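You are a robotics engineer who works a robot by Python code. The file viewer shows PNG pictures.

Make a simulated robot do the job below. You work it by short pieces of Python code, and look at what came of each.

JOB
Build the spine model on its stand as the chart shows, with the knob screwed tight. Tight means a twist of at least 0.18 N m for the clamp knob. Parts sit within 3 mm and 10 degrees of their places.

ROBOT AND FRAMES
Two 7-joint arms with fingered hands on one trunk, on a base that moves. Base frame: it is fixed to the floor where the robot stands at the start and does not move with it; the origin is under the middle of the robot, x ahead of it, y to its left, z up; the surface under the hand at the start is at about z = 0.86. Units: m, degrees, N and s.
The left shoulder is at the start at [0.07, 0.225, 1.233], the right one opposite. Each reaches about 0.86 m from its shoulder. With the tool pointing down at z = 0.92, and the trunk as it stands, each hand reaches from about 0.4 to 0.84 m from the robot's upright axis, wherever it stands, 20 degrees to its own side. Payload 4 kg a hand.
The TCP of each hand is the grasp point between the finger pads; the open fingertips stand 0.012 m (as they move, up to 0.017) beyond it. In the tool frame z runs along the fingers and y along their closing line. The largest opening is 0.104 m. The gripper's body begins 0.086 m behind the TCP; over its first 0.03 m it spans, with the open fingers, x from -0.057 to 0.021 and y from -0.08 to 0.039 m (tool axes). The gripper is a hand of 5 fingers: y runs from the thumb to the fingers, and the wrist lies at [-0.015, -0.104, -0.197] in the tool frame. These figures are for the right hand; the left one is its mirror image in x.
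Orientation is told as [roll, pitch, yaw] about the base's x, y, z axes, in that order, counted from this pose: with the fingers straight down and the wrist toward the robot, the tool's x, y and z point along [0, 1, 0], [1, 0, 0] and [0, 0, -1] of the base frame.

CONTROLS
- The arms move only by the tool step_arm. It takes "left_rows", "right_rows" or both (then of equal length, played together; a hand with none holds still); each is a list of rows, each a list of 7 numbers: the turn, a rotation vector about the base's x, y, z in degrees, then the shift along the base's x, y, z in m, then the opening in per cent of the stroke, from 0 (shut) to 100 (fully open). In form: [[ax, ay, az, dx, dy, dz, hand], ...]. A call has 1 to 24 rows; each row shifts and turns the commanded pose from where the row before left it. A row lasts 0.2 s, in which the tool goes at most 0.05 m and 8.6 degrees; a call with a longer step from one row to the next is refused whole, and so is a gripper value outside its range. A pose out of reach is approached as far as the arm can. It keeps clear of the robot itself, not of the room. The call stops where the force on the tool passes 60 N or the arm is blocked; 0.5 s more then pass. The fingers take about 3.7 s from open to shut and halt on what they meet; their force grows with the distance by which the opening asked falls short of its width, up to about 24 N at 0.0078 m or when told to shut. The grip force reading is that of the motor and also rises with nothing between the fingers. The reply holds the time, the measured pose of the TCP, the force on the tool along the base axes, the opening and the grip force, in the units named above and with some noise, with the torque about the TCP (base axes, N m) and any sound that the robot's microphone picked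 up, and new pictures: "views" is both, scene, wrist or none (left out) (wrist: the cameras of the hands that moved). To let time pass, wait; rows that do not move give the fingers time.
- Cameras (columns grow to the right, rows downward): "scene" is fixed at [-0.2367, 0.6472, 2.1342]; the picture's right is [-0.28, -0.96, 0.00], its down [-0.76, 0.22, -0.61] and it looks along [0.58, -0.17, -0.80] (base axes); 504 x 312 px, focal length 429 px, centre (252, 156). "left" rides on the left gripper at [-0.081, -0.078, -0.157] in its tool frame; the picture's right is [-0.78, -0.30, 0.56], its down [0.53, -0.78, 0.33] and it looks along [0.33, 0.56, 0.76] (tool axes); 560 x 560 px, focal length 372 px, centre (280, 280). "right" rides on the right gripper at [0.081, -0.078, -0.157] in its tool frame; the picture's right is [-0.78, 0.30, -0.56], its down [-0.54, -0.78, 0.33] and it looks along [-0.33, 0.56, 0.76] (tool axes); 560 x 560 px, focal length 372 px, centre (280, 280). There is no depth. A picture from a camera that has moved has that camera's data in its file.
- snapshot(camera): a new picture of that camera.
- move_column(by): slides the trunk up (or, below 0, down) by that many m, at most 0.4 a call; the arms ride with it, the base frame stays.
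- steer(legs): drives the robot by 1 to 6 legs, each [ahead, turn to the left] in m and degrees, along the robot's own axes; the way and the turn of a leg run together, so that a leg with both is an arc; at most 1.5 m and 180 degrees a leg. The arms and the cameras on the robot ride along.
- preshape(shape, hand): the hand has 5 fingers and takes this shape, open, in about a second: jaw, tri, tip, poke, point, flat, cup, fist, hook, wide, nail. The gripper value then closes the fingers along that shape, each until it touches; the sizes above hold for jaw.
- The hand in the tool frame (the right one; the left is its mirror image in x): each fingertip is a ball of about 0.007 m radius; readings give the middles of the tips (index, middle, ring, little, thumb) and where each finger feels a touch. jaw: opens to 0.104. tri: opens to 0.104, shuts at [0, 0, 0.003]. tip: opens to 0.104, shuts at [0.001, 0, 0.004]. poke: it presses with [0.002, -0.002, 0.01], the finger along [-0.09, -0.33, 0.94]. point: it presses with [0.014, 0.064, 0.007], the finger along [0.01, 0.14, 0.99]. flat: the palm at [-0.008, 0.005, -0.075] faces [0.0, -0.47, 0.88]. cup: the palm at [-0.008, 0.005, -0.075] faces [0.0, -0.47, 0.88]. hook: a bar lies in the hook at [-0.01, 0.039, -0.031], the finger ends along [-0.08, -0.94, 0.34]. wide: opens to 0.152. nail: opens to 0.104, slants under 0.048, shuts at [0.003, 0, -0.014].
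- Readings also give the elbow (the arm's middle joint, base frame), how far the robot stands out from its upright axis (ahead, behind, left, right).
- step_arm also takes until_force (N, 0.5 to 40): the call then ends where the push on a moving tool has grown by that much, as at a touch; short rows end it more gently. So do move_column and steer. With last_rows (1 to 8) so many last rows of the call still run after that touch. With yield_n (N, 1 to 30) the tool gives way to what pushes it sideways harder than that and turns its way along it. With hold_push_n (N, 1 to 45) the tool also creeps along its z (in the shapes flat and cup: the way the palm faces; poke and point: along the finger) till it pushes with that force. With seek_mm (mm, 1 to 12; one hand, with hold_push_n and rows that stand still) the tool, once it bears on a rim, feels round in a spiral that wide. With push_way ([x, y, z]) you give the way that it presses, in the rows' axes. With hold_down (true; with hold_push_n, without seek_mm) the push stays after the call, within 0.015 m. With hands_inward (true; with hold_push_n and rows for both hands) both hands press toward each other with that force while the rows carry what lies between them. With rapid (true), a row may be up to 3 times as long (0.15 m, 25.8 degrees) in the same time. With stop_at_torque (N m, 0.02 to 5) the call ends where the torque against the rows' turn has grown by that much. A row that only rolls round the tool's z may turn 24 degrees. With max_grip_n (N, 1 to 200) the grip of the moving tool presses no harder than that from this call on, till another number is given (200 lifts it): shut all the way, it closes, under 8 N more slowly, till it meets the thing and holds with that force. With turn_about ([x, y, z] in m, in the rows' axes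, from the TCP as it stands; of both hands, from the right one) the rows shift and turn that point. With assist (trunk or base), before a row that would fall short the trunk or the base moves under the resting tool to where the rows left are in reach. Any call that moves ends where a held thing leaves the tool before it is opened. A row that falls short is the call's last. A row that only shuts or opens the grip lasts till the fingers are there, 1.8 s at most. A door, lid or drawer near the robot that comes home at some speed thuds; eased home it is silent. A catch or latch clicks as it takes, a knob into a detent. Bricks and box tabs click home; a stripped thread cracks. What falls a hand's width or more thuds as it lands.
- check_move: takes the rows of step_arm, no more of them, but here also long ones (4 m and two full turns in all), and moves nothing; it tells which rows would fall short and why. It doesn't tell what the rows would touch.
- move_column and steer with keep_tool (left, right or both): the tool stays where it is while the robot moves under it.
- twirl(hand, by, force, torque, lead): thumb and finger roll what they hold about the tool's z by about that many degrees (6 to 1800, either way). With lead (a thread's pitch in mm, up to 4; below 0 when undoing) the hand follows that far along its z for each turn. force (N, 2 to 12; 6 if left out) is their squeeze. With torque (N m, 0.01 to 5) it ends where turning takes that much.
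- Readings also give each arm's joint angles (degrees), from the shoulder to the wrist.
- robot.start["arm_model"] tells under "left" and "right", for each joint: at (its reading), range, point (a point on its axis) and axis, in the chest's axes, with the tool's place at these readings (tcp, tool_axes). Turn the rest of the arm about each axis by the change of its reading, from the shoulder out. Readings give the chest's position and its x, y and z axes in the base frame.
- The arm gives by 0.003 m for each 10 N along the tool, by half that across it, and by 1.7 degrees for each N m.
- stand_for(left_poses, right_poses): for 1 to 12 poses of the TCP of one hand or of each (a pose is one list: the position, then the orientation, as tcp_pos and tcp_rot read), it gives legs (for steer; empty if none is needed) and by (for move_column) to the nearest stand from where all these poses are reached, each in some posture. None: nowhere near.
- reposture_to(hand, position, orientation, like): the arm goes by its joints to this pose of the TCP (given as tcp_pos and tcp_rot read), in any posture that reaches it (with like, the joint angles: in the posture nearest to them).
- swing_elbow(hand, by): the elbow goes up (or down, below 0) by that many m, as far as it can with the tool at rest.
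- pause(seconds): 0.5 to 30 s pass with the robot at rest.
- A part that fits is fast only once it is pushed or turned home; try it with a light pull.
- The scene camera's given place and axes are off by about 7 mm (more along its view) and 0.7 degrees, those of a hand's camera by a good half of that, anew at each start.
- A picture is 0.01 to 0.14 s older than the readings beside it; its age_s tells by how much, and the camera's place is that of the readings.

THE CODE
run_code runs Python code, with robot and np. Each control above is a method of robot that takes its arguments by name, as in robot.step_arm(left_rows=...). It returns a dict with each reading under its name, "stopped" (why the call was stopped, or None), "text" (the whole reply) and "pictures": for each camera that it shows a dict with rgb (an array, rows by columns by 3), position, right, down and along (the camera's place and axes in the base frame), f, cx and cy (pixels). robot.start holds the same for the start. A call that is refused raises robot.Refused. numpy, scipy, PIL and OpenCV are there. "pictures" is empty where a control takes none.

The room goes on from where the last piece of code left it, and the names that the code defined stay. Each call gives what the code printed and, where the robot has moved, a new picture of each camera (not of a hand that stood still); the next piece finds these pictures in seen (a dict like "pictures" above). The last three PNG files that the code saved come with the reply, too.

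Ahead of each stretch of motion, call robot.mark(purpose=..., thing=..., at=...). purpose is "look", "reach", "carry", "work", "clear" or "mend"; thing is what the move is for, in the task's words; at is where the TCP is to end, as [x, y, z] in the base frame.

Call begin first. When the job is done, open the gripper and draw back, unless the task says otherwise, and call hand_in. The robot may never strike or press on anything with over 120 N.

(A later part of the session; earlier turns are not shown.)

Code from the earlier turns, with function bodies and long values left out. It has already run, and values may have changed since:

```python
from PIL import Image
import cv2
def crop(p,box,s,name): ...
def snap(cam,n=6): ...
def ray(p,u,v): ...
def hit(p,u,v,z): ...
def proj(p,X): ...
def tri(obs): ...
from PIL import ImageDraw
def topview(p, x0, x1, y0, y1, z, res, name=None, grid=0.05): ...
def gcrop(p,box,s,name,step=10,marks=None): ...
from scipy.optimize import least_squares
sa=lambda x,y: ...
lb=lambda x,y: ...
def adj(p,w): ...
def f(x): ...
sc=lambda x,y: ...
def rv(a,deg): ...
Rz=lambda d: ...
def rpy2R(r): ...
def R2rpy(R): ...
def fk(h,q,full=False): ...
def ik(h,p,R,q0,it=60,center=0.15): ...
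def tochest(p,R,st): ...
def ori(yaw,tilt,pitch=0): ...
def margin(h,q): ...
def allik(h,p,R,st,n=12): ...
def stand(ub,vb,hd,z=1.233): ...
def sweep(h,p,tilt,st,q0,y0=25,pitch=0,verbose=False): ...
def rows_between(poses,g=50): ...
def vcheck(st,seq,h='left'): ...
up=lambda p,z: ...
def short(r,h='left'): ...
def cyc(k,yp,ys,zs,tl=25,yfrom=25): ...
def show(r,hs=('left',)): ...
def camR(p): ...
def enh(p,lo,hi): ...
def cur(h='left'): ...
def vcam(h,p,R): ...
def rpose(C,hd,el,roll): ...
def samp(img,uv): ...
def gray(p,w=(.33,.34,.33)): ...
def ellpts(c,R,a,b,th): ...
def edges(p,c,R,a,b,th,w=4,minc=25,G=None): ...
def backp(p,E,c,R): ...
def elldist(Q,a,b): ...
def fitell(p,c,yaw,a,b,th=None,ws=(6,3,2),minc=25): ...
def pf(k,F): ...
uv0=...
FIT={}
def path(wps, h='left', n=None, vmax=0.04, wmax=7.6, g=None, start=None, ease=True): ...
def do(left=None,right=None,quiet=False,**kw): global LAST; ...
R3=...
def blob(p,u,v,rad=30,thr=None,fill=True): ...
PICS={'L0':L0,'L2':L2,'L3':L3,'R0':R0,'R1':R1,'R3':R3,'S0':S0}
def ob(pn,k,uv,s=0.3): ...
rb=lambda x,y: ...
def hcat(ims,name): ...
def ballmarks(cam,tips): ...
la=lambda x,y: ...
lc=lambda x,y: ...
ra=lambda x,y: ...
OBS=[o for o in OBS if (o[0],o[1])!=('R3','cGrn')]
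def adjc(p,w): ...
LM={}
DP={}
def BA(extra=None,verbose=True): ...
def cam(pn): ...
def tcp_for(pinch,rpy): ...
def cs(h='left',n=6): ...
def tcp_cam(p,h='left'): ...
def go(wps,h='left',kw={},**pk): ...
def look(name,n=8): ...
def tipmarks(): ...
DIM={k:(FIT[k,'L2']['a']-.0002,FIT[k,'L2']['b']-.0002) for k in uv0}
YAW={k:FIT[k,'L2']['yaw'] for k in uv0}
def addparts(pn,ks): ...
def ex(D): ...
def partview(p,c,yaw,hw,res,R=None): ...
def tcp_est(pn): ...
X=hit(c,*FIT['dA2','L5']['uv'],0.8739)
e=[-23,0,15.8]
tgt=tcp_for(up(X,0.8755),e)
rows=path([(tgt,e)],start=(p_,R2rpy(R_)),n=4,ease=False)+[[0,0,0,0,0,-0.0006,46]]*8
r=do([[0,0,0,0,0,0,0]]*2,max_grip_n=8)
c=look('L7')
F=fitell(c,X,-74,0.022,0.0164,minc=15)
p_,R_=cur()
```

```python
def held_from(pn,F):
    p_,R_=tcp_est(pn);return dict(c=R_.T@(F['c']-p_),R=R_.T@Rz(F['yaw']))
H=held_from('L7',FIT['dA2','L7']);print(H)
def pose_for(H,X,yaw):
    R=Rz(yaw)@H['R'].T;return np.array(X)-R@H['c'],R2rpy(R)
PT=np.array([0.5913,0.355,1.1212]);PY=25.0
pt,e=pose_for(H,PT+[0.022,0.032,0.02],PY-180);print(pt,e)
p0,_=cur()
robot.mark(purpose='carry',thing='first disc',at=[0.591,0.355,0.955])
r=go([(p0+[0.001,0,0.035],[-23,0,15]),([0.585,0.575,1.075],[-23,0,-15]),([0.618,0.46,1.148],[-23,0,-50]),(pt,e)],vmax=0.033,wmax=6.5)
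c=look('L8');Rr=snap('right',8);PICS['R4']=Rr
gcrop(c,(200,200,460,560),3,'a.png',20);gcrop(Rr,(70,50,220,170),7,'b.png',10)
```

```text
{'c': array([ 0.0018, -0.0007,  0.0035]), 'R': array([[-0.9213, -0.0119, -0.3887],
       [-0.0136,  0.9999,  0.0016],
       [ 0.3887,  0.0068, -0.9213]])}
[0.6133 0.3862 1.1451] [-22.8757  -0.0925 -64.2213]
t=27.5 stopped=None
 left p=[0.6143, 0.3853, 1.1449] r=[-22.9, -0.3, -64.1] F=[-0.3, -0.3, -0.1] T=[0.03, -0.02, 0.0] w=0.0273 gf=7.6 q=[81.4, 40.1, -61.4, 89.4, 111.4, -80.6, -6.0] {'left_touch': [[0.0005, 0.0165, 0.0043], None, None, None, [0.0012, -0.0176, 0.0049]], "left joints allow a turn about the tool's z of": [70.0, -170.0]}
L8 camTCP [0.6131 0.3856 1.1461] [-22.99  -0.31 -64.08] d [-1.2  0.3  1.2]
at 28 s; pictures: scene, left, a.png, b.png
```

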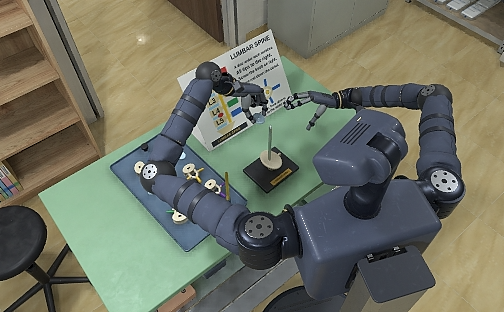

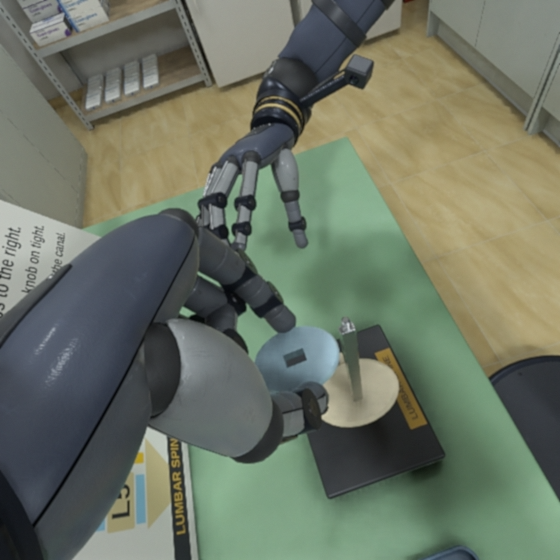

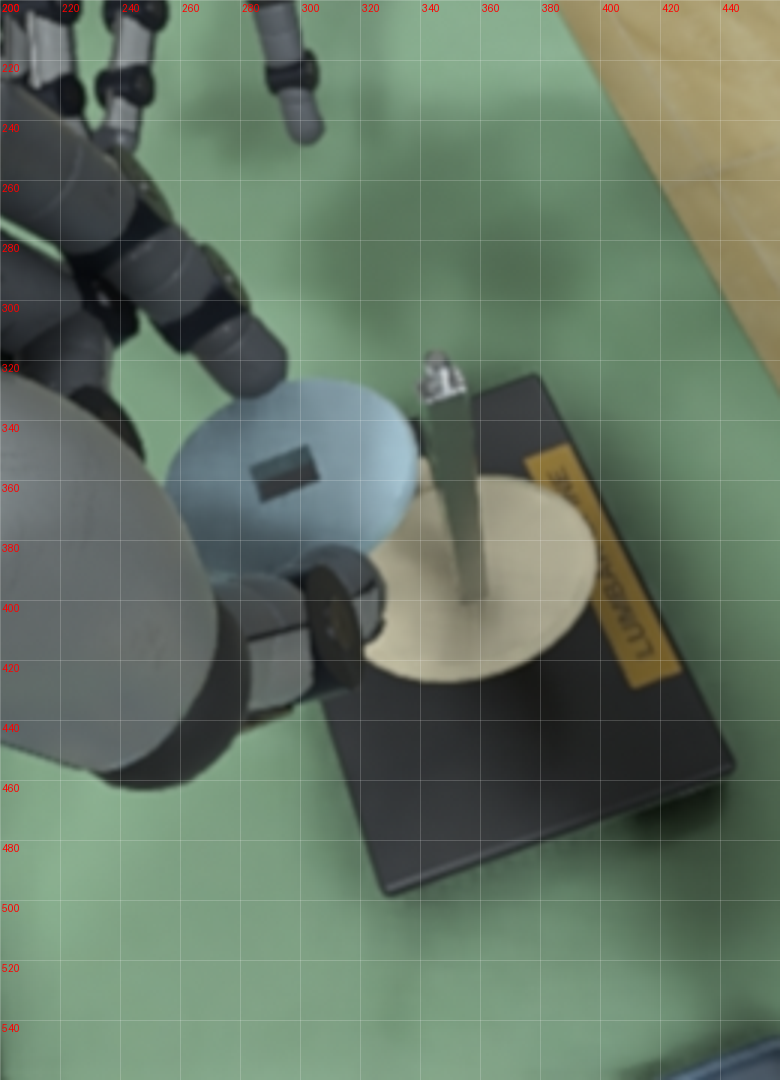

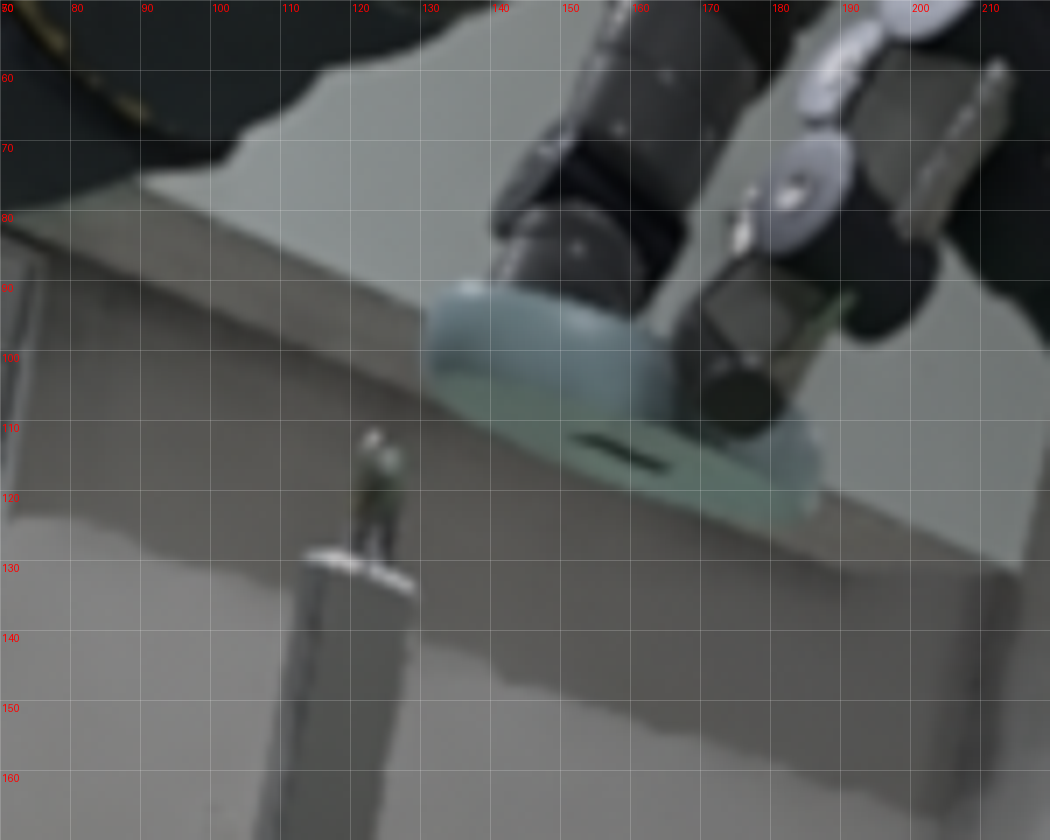

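```python
def wire(p,box,s,lines,name=None,gam=1.0):
    a=p['rgb'] if gam==1 else np.clip((p['rgb']/255.)**gam*255,0,255)
    im=gcrop(a,box,s,None,0);d=ImageDraw.Draw(im,'RGBA')
    for L_,col in lines:
        uv=(proj(p,np.array(L_))-box[:2])*s;d.line([tuple(x) for x in uv],fill=col)
    if name:im.save(name)
    return im
def rect(c,R,a,b): return np.array(c)+np.array([[a,b,0],[-a,b,0],[-a,-b,0],[a,-b,0],[a,b,0]])@R.T
TH=np.linspace(0,2*np.pi,60)
def postlines(sh,yaw=None,col=(255,0,255,170)):
    R=Rz(PY if yaw is None else yaw);sh=np.array(sh);t=rect(sh,R,.005,.003)
    return [(t,col)]+[([q,up(q,0.945)],col) for q in t[:4]]+[(ellpts(sh+[0,0,.0124],R,.0025,.0025,TH),col)]
def partlines(c,R,a,b,t,col=(255,255,0,150)):
    c=np.array(c);cb=c-R[:,2]*t
    return [(ellpts(c,R,a,b,TH),col),(ellpts(cb,R,a,b,TH),col),(rect(c,R,.0053,.0033),col),(rect(cb,R,.0053,.0033),col)]
def held_world(H,pn):
    p_,R_=tcp_est(pn);return p_+R_@H['c'],R_@H['R']
# register a new right picture to the calibrated one (rotation only, on the stand and the chart)
g3=cv2.cvtColor(R3['rgb'],cv2.COLOR_RGB2GRAY);mk=np.zeros_like(g3);mk[350:560,0:205]=255;mk[290:400,205:320]=255
ft3=cv2.goodFeaturesToTrack(g3,60,0.02,6,mask=mk)
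def rcam(p,verbose=False):
    g=cv2.cvtColor(p['rgb'],cv2.COLOR_RGB2GRAY).astype(float);g=np.clip(g*np.median(g3[mk>0]/np.maximum(g[mk>0],1)),0,255).astype(np.uint8)
    f2,s,_=cv2.calcOpticalFlowPyrLK(g3,g,ft3,None,winSize=(13,13),maxLevel=1);s=s.ravel()>0
    a=ft3[s,0]+.5;b=f2[s,0]+.5;c=cam('R3');X=np.array([c['position']+0.35*ray(c,*q) for q in a])
    o=least_squares(lambda w:np.r_[(proj(adjc(c,np.r_[0,0,0,w]),X)-b).ravel(),w/0.003],np.zeros(3),loss='cauchy',f_scale=0.15)
    if verbose:print('rcam',(o.x*1000).round(2),np.median(np.abs(o.fun)).round(2))
    q=adjc(c,np.r_[0,0,0,o.x]);q['rgb']=p['rgb'];return q
rc=rcam(PICS['R4'],True);c=cam('L8')
Xc,Rc=held_world(H,'L8');ln=postlines(LM['postsh'])+partlines(Xc,Rc,.022,.0164,.008)
wire(c,(250,305,370,405),10,ln,'a.png');wire(rc,(100,80,195,165),12,ln,'b.png',0.7)
hcat([gcrop(c,(332,312,362,345),22,None,5),gcrop(c,(365,340,435,435),8,None,5)],'c.png')
```

```text
rcam [-0.4   0.59  0.14] 0.09
at 28 s; pictures: a.png, b.png, c.png
```

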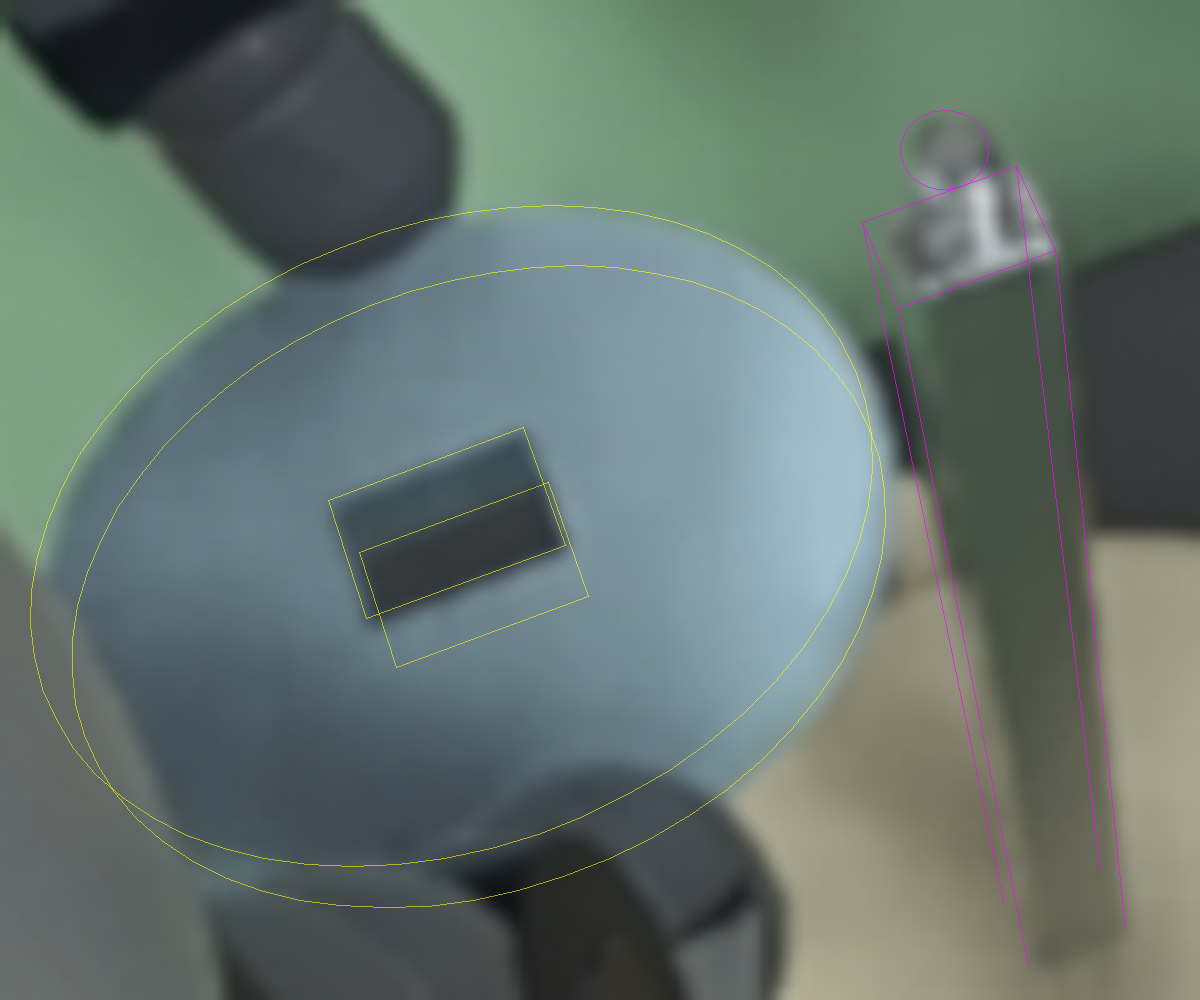

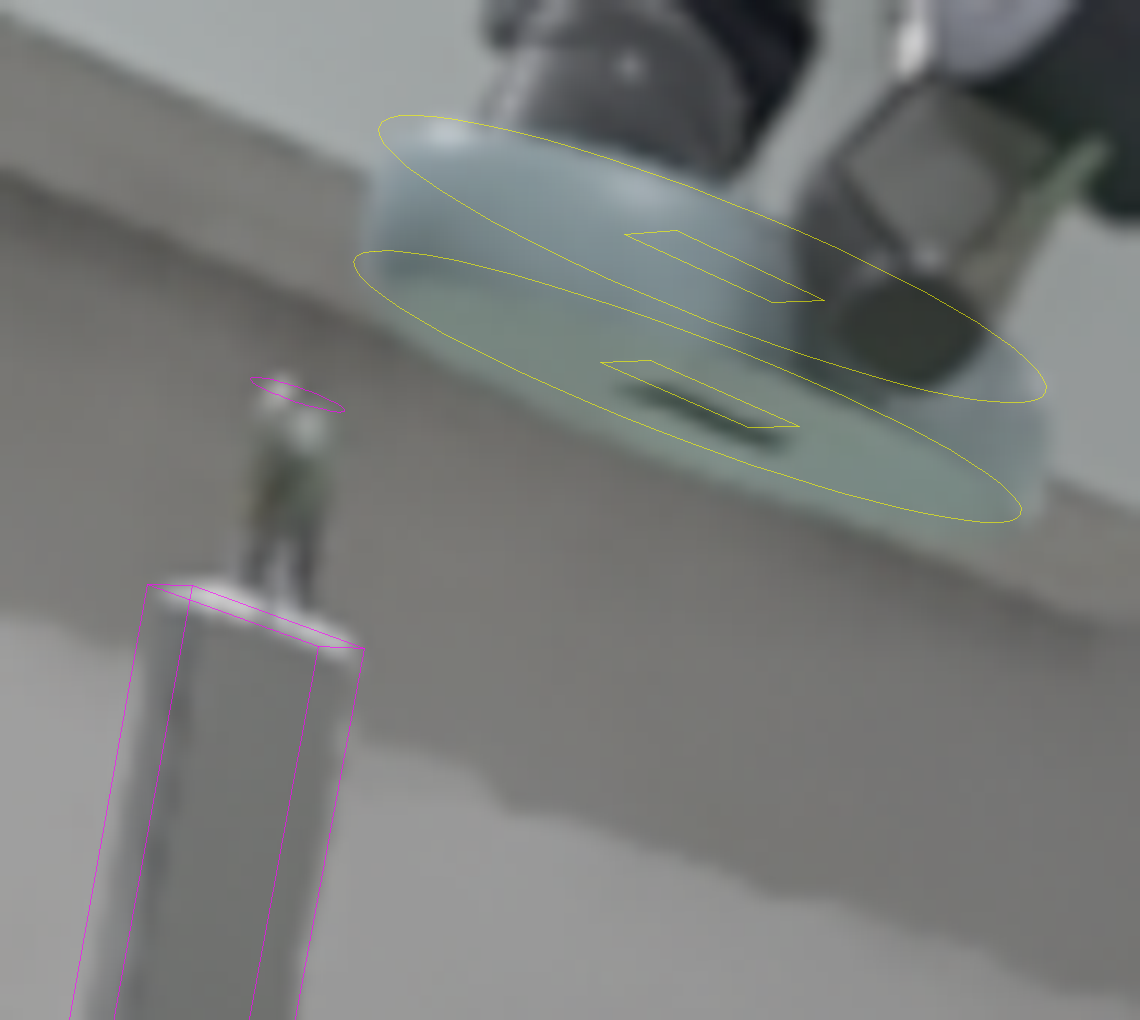

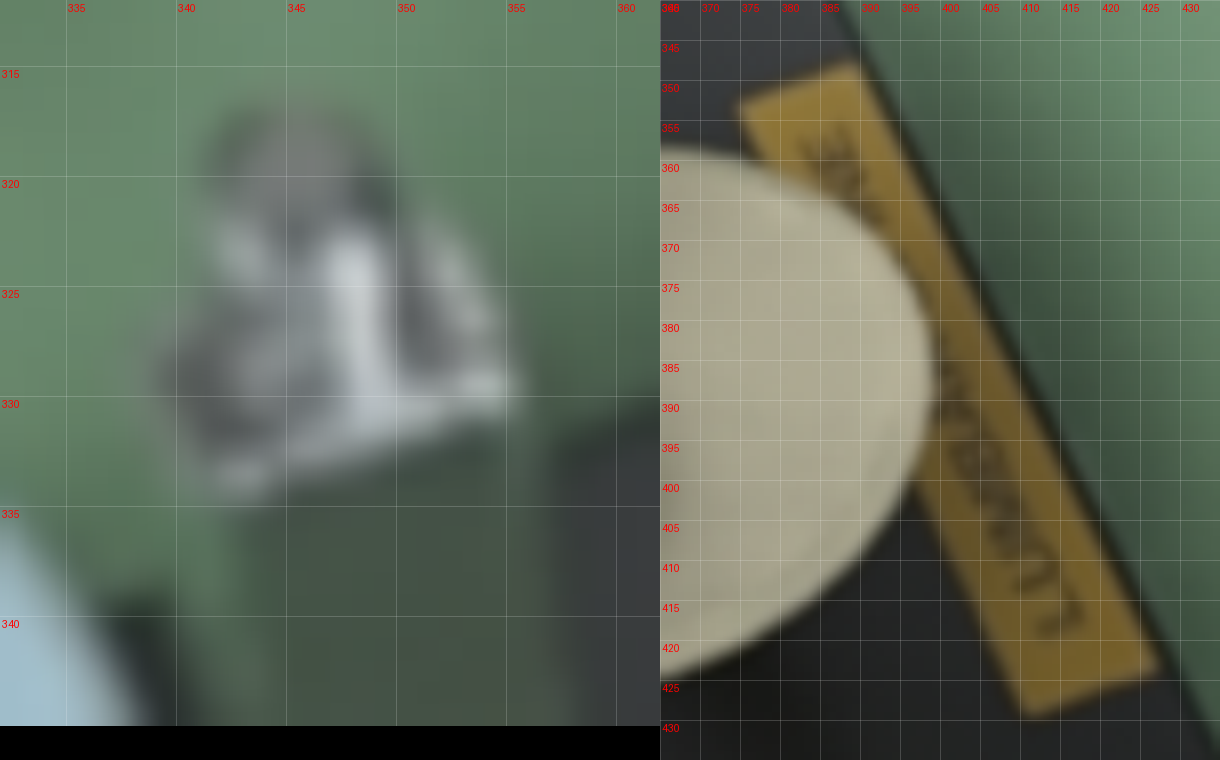

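```python
def tri2(cl,uvl,cr,uvr,t):
    q=dict(cr);q['position']=cr['position']+[0,0,t];return tri([(cl,*uvl),(q,*uvr)])
uL=proj(c,LM['postsh'])+[0.9,0.3];uR=proj(rc,LM['postsh'])+[0.3,0.2];print(uL,uR)
Xs,e1=tri2(c,uL,rc,uR,0);Xd,e2=tri2(c,(294.9,357.8),rc,(158.6,114.55),0.0085);print(Xs,e1,Xd,e2,Xc)
lc=lambda x,y:(365+(x-660)/8,340+y/8)
for k,uv in {'nFR':lc(734,102),'nNR':lc(858,58),'nNL':lc(1164,670),'nFL':lc(1026,719)}.items(): ob('L8',k,uv,0.3)
ob('L8','postsh',uL,0.3)
OBS=[o for o in OBS if o[:2]!=('R3','postsh')];ob('R3','postsh',uR+proj(cam('R3'),Xs)-proj(rc,Xs),0.3)
BA(ex,False);print(DP['L8']*1000,[LM[k] for k in('postsh','nFL','nFR','nNL','nNR')])
rc=rcam(PICS['R4'],True);c=cam('L8')
Xs,e1=tri2(c,uL,rc,uR,0);Xd,e2=tri2(c,(294.9,357.8),rc,(158.6,114.55),0.0085);print(Xs,e1,Xd,e2)
p_,R_=tcp_est('L8');H['c']=R_.T@(Xd-p_);print(H['c'])
SH=Xs.copy()
pt,e=pose_for(H,SH+[0,0,0.0124+0.003+0.0085],PY-180);print(pt-p_,e)
r=do(path([(pt,e)],start=(p_,R2rpy(R_)),n=5))
def check(pn,dims,zoom=10):
    global c,rc,Xc,Rc
    c=look(pn);PICS['R'+pn]=snap('right',8);rc=rcam(PICS['R'+pn],True)
    Xc,Rc=held_world(H,pn);print('part-post',((Xc-SH)*1000).round(2),'yaw',np.degrees(np.arctan2(Rc[1,0],Rc[0,0])).round(2))
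    ln=postlines(SH)+partlines(Xc,Rc,*dims)+[([LM[k] for k in('nFL','nFR','nNR','nNL','nFL')],(255,0,255,170))]
    wire(c,(245,300,425,440),7,ln,'a.png');u,v=proj(rc,Xc-[0,0,dims[2]]).astype(int)
    hcat([wire(rc,(u-40,v-45,u+40,v+45),zoom,ln,None,0.7),wire(rc,(u-40,v-45,u+40,v+45),zoom,[],None,0.7)],'b.png')
DD=(.022,.0164,.0085)
check('L9',DD)
```

```text
[346.697  328.9667] [121.7042 131.6005]
[0.5912 0.3551 1.1087] [array([-0.62, -0.03]), array([-0.58, -0.14])] [0.6133 0.3864 1.1415] [array([-0.43, -0.09]), array([-0.3 , -0.02])] [0.6131 0.3864 1.1422]
cost 26.13945519553966 123
L [-5.3 -2.8  5.6 -6.2  0.2 -0.6] [0.5 0.6 0.9 1.4 1.6 1.4]
R [-0.2 -0.8  7.4  0.2  1.7  3.5] [1.  0.9 1.  1.8 1.7 1.4]
S [-3.   3.8  0.8 -6.6 -6.  10.5] [5.  5.2 3.2 3.6 3.5 2.5]
[-0.2555  0.0136  0.0957 -0.7072 -0.2267  0.3384] [array([0.5912, 0.3553, 1.1085]), array([0.5372, 0.3692, 0.8804]), array([0.5759, 0.2861, 0.8804]), array([0.5197, 0.361 , 0.8804]), array([0.5585, 0.2783, 0.8804])]
rcam [-0.4   0.59  0.14] 0.09
[0.5912 0.3554 1.1086] [array([-0.08, -0.  ]), array([-0.08, -0.02])] [0.6133 0.3866 1.1414] [array([0.19, 0.04]), array([0.13, 0.01])]
[ 0.002  -0.0009  0.0041]
[-0.0221 -0.0312 -0.0089] [-22.8757  -0.0925 -64.2213]
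t=29.1 stopped=None
 left p=[0.5907, 0.3539, 1.1367] r=[-22.8, -0.1, -64.6] F=[0.5, 0.1, 0.3] T=[-0.01, 0.0, 0.03] w=0.0273 gf=7.8 q=[80.2, 38.9, -62.2, 95.2, 109.1, -77.2, -0.7] {'left_touch': [[0.0008, 0.0161, 0.0033], None, None, None, [0.0012, -0.0178, 0.0048]], "left joints allow a turn about the tool's z of": [90.0, -180.0]}
L9 camTCP [0.589  0.3549 1.1363] [-23.    -0.22 -64.57] d [-1.7  1.  -0.4]
rcam [-0.36  0.46 -0.11] 0.1
part-post [-2.38  0.43 23.16] yaw -155.35
at 29 s; pictures: scene, left, a.png, b.png
```

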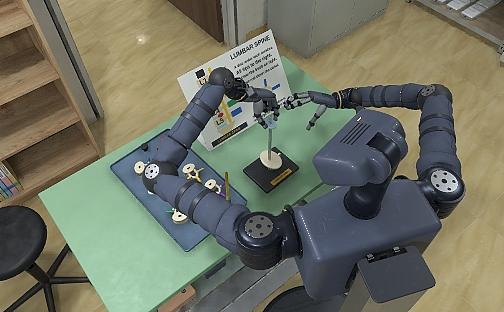

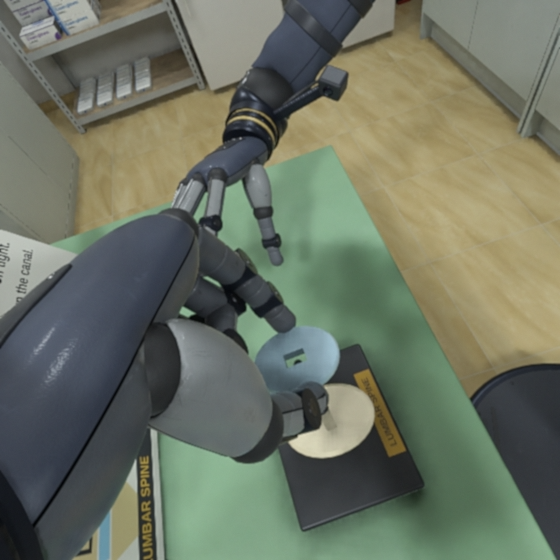

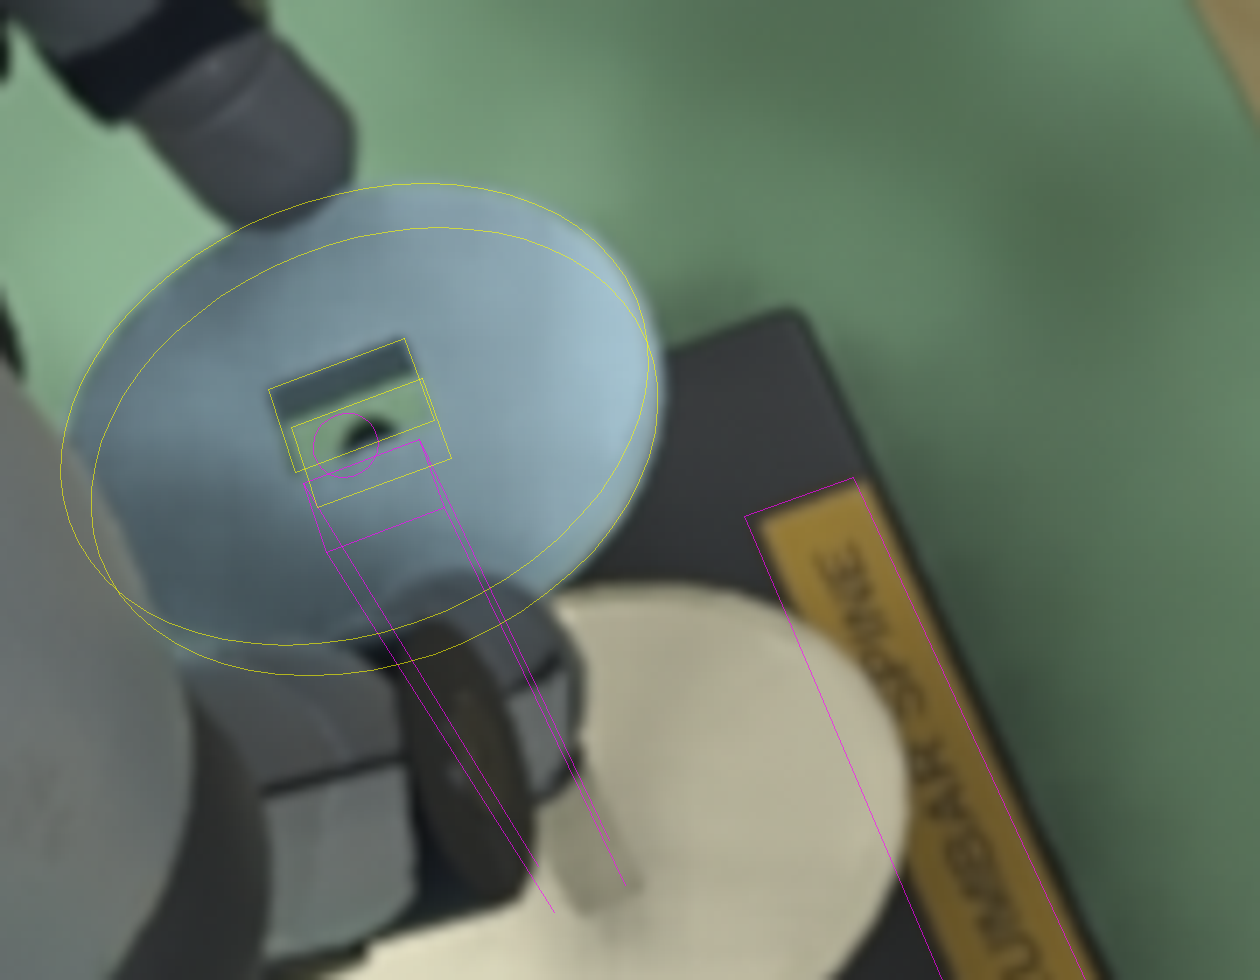

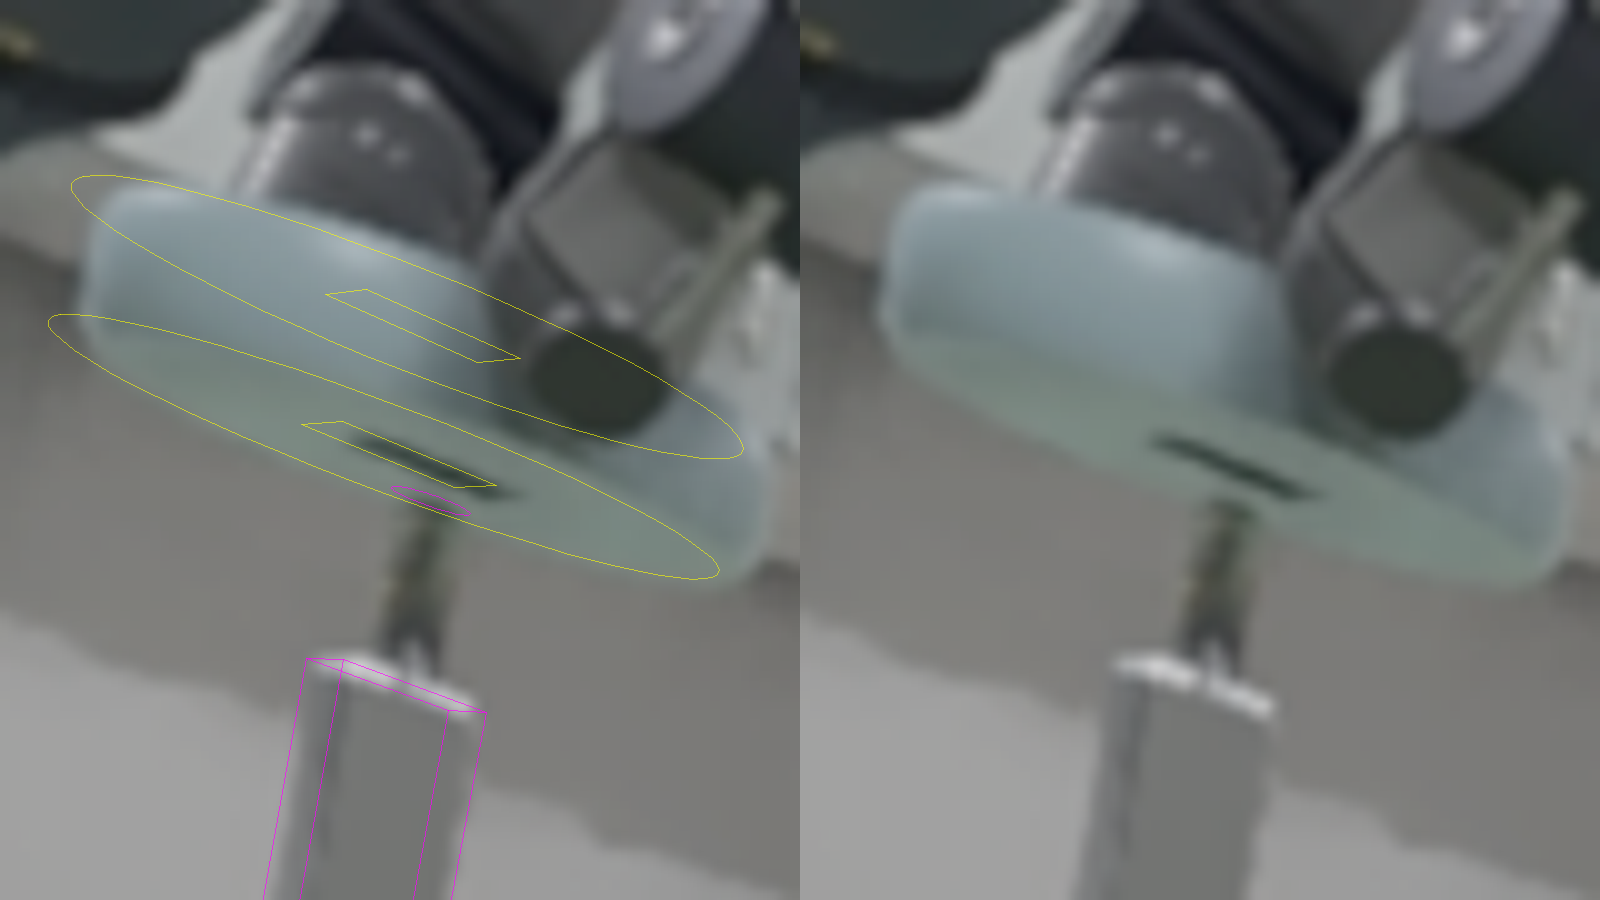

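```python
r=do([[0,0,0.3,0,-0.0004,-0.001,0]]+[[0,0,0,0,0,-0.002,0]]*5+[[0,0,0,0,0,-0.001,0]]*5+[[0,0,0,0,0,-0.003,0]]*4,until_force=1.5)
check('L10',DD)
```

```text
t=32.5 stopped=None
 left p=[0.5923, 0.3537, 1.1082] r=[-22.8, -0.1, -64.2] F=[0.3, -0.5, -0.8] T=[0.04, -0.05, -0.01] w=0.0276 gf=8.0 q=[77.0, 39.6, -62.9, 96.4, 107.1, -74.8, -1.7] {'left_touch': [[0.0013, 0.0166, 0.0039], None, None, None, [0.0023, -0.018, 0.0044]], "left joints allow a turn about the tool's z of": [90.0, -190.0]}
L10 camTCP [0.5906 0.3541 1.1086] [-22.93  -0.28 -64.07] d [-1.7  0.4  0.4]
rcam [-0.41  0.56 -0.09] 0.09
part-post [-0.74 -0.44 -4.55] yaw -154.85
at 33 s; pictures: scene, left, a.png, b.png
```

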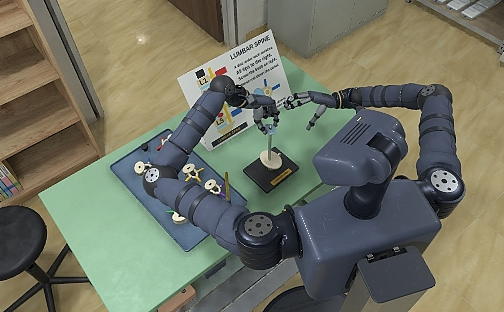

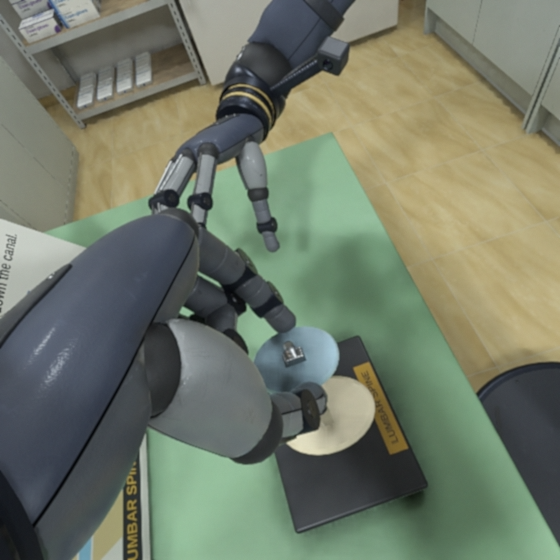

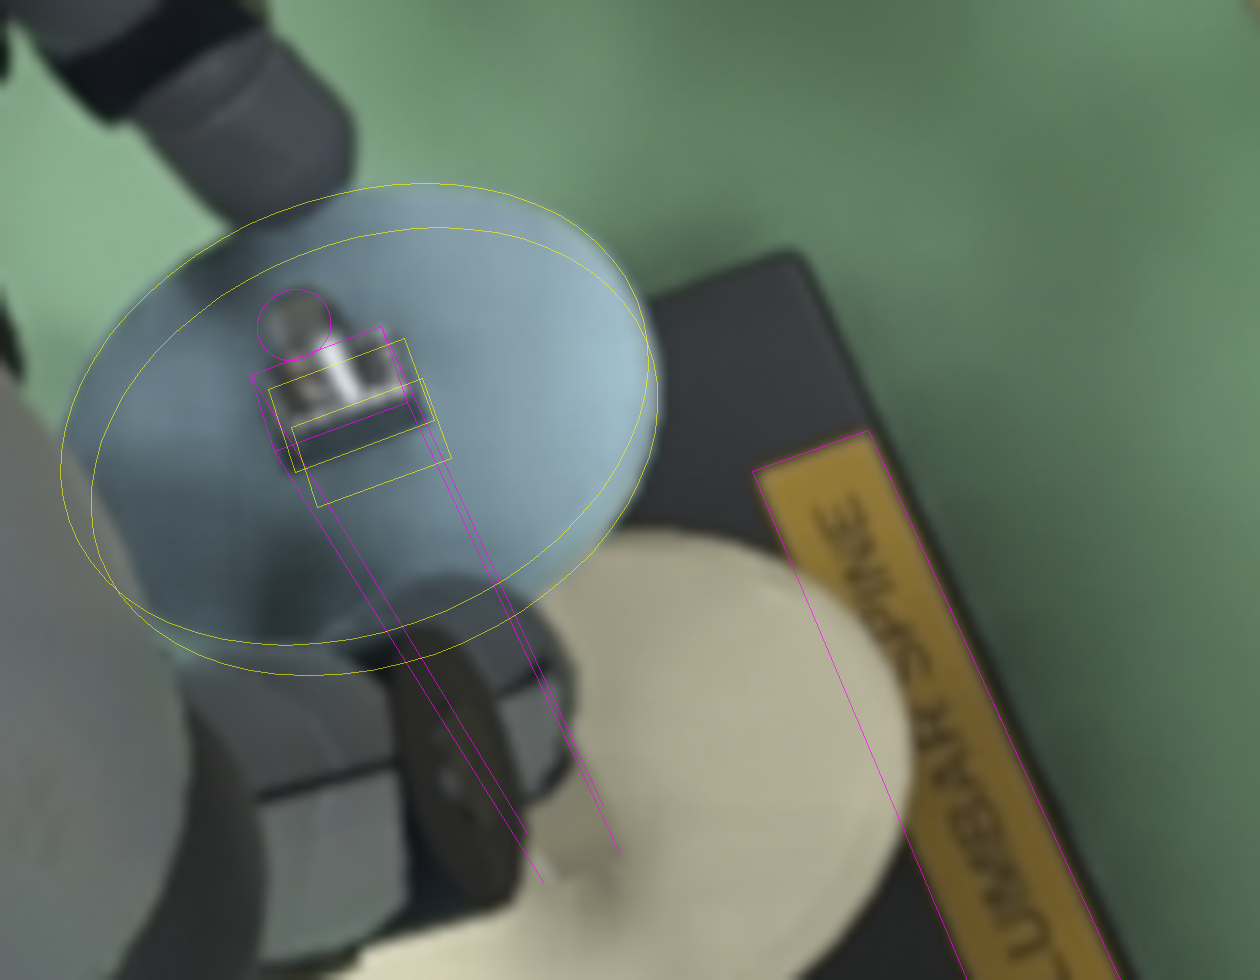

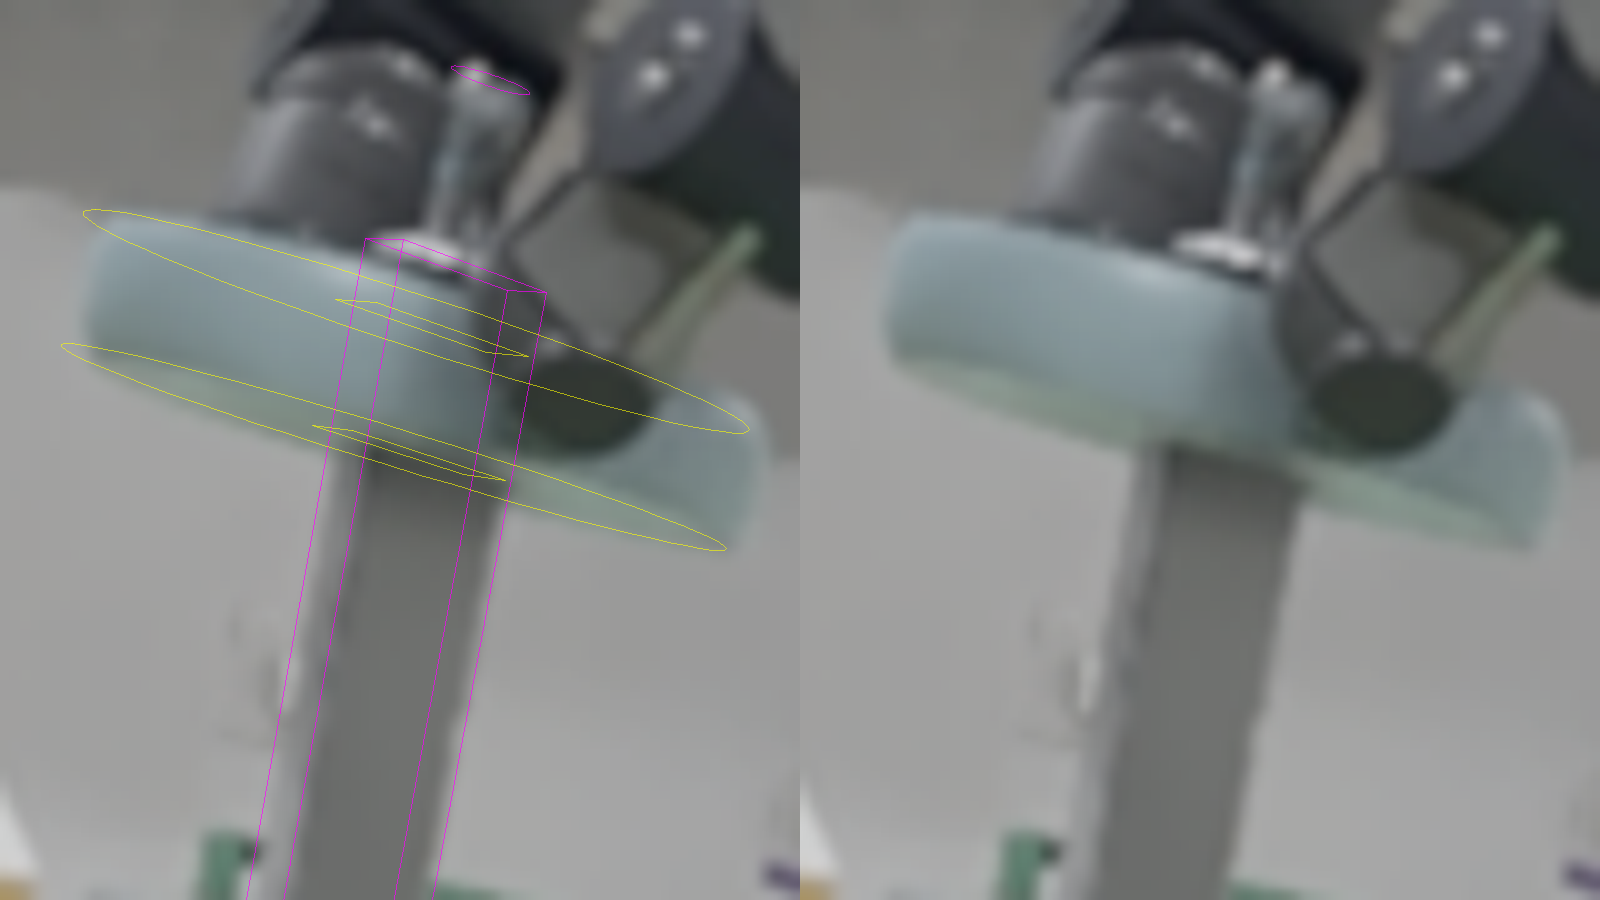

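```python
def zat(p,u,v,xy):
    d=ray(p,u,v);s=((np.array(xy[:2])-p['position'][:2])@d[:2])/(d[:2]@d[:2]);return p['position']+d*s
print(zat(rc,80,361.3,SH))
zs=zat(rc,80,361.3,SH)[2]
dz=(Xc[2]-0.009)-zs;print(dz)
n=14
r=do([[0,0,0,0.0003/n,0.0002/n,-(dz-0.004)/n,0]]*n+[[0,0,0,0,0,-0.0008,0]]*10,until_force=2.5)
check('L11',DD,8)
```

```text
[0.5916 0.3554 0.9386]
0.15643634278154517
t=41.2 stopped=stopped in row 24 (left hand): the force on the tool changed by as much as was asked; the commanded pose now lies on the row's line, as far along as the tool got
 left p=[0.5915, 0.3527, 0.9509] r=[-22.8, 0.0, -64.2] F=[-0.2, 0.4, 2.4] T=[0.03, -0.01, -0.01] w=0.0299 gf=8.4 q=[62.1, 39.9, -69.3, 93.6, 99.6, -62.0, -13.4] {'left_touch': [[-0.0003, 0.016, 0.003], None, None, None, [-0.0003, -0.0171, 0.0025]], "left joints allow a turn about the tool's z of": [140.0, -210.0], 'stopped in row 24 (left hand)': "the force on the tool changed by as much as was asked; the commanded pose now lies on the row's line, as far along as the tool got"}
L11 camTCP [0.5932 0.3547 0.9507] [-22.88  -0.28 -64.06] d [ 1.7  2.  -0.2]
rcam [-0.35  0.3  -0.06] 0.09
part-post [   1.84    0.24 -162.43] yaw -154.84
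at 41 s; pictures: scene, left, a.png, b.png
```

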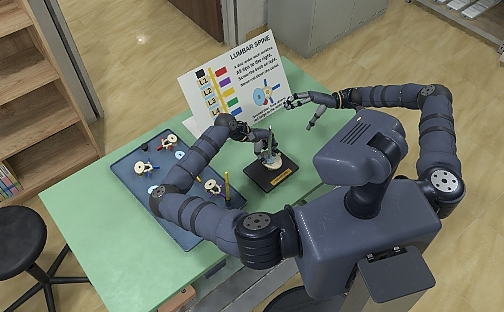

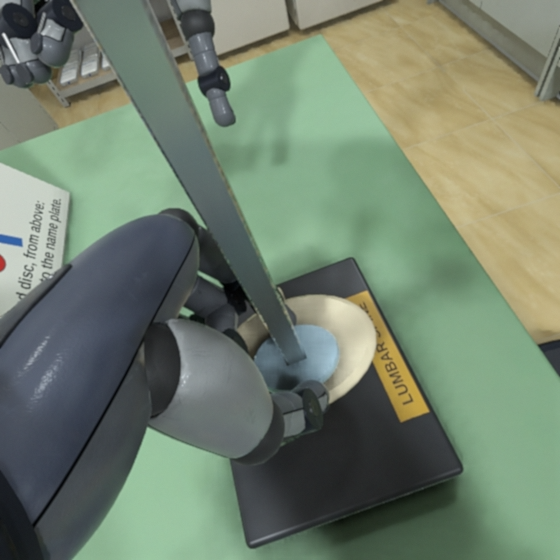

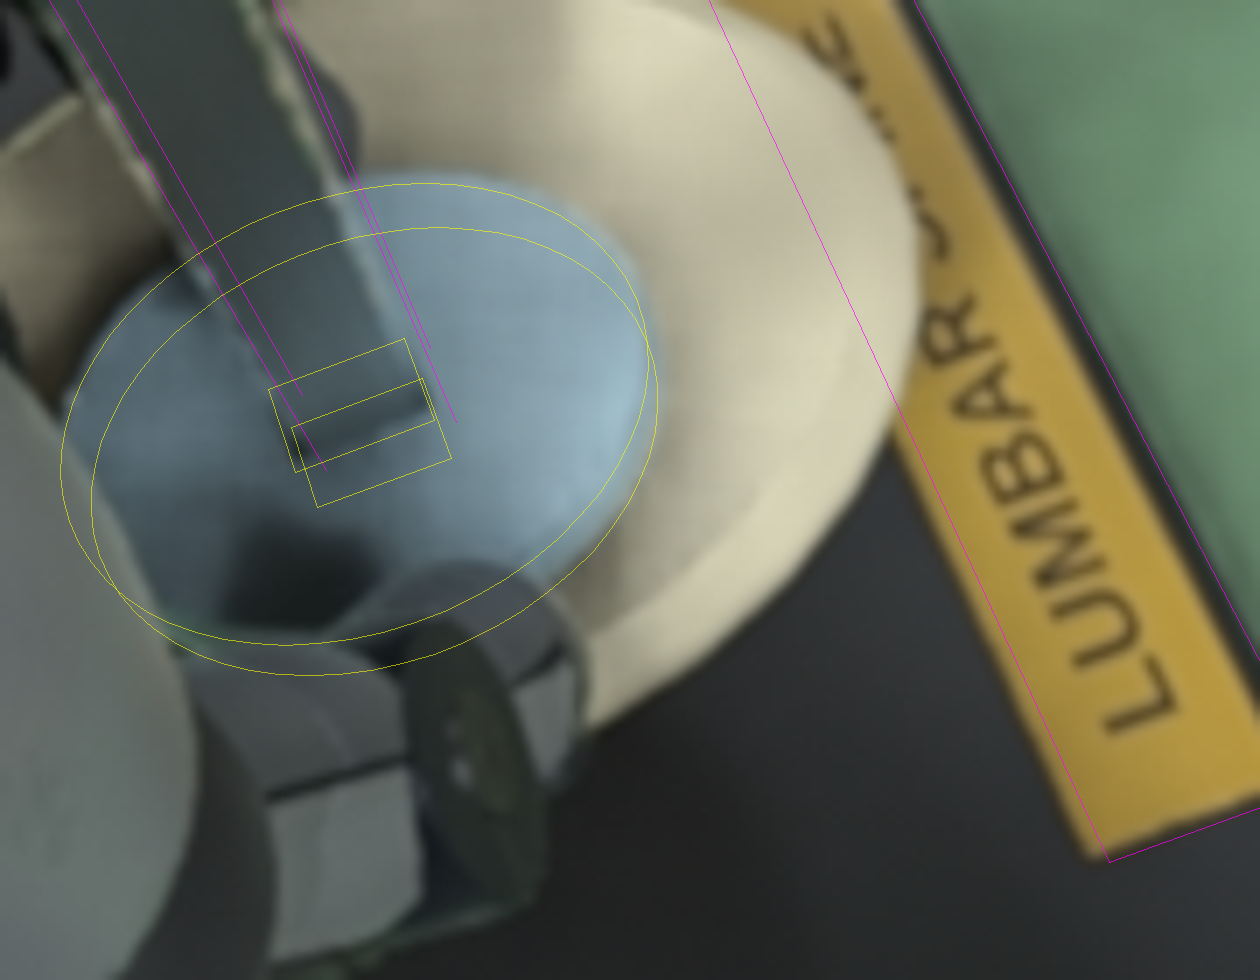

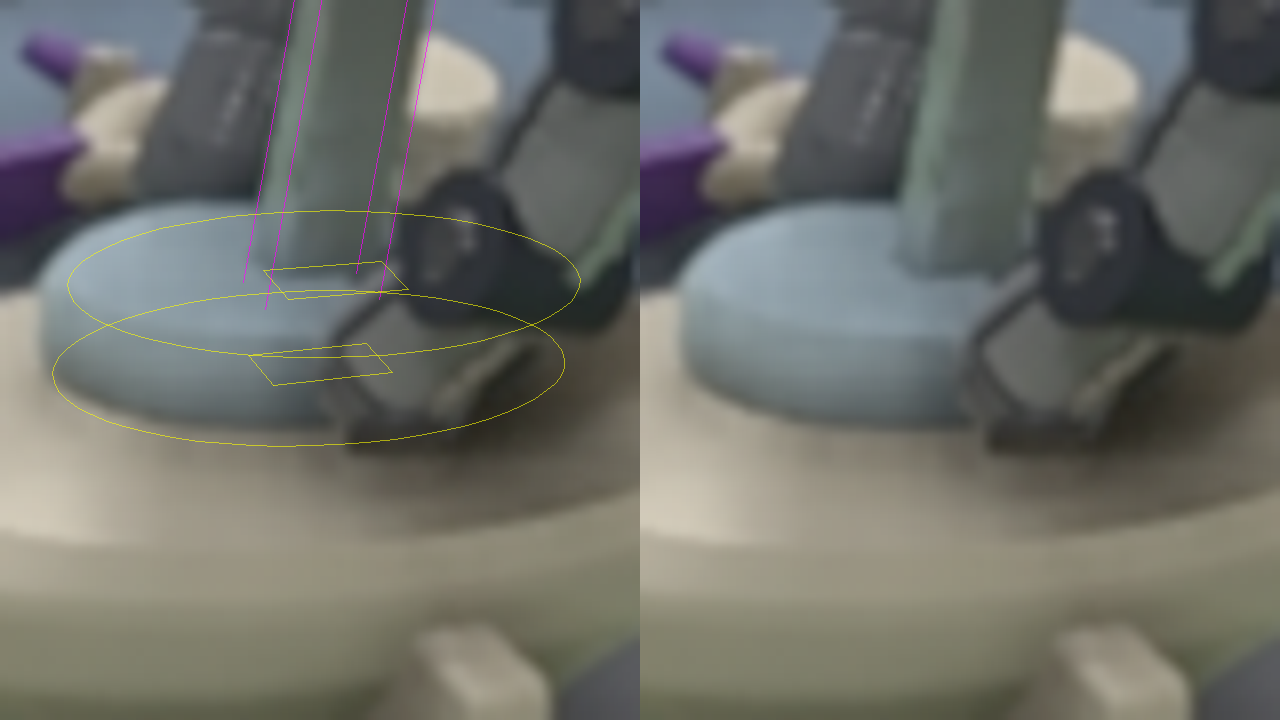

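```python
def hv(deg): return np.array([np.cos(np.radians(deg)),np.sin(np.radians(deg)),0])
p0,_=cur()
robot.mark(purpose='clear',thing='first disc',at=list(map(float,p0+0.05*hv(26)+[0,0,0.035])))
r=do([[0,0,0,0,0,0,44]])
p0,_=cur()
e=[-23,0,-7];tgt=tcp_for(up(LM['L5'],0.905),e)
robot.mark(purpose='reach',thing='vertebra L5',at=[0.730,0.797,0.882])
rows=path([(p0+0.02*hv(26)+[0,0,0.015],[-23,0,-64]),(p0+0.05*hv(28)+[0,0,0.04],[-23,0,-64]),([0.665,0.52,1.02],[-23,0,-42]),([0.715,0.76,0.96],[-23,0,-10]),(tgt,e)],g=65,vmax=0.036)
print(len(rows),robot.check_move(left_rows=rows)['text']);print(np.cumsum(np.array(rows)[:6,3:6],0)@np.array([hv(26),hv(116),[0,0,1]]).T)
```

```text
t=42.7 stopped=None
 left p=[0.5906, 0.3538, 0.9498] r=[-22.8, -0.1, -64.2] F=[-0.3, -0.1, 0.4] T=[-0.04, 0.0, 0.01] w=0.0488 gf=0.1 q=[62.0, 40.0, -69.3, 93.8, 99.6, -62.0, -13.3] {'left_mean force': [-0.06, 0.12, 0.54], 'left_touch': [[0.0045, 0.034, 0.0114], None, None, None, None], 'right_mean force': [0.08, -0.07, 0.15], "left joints allow a turn about the tool's z of": [140.0, -210.0]}
17 every row is in reach
left fingertips at the last pose, as now bent (base frame): [[0.763, 0.792, 0.905], [0.73, 0.824, 0.949], [0.729, 0.843, 0.951], [0.731, 0.856, 0.952], [0.7, 0.8, 0.905]]
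[[ 0.0112 -0.0001  0.0082]
 [ 0.0328 -0.0004  0.0259]
 [ 0.0589  0.0082  0.0454]
 [ 0.0808  0.0328  0.0565]
 [ 0.1005  0.0605  0.0638]
 [ 0.1199  0.0891  0.0684]]
at 43 s; pictures: scene, left
```

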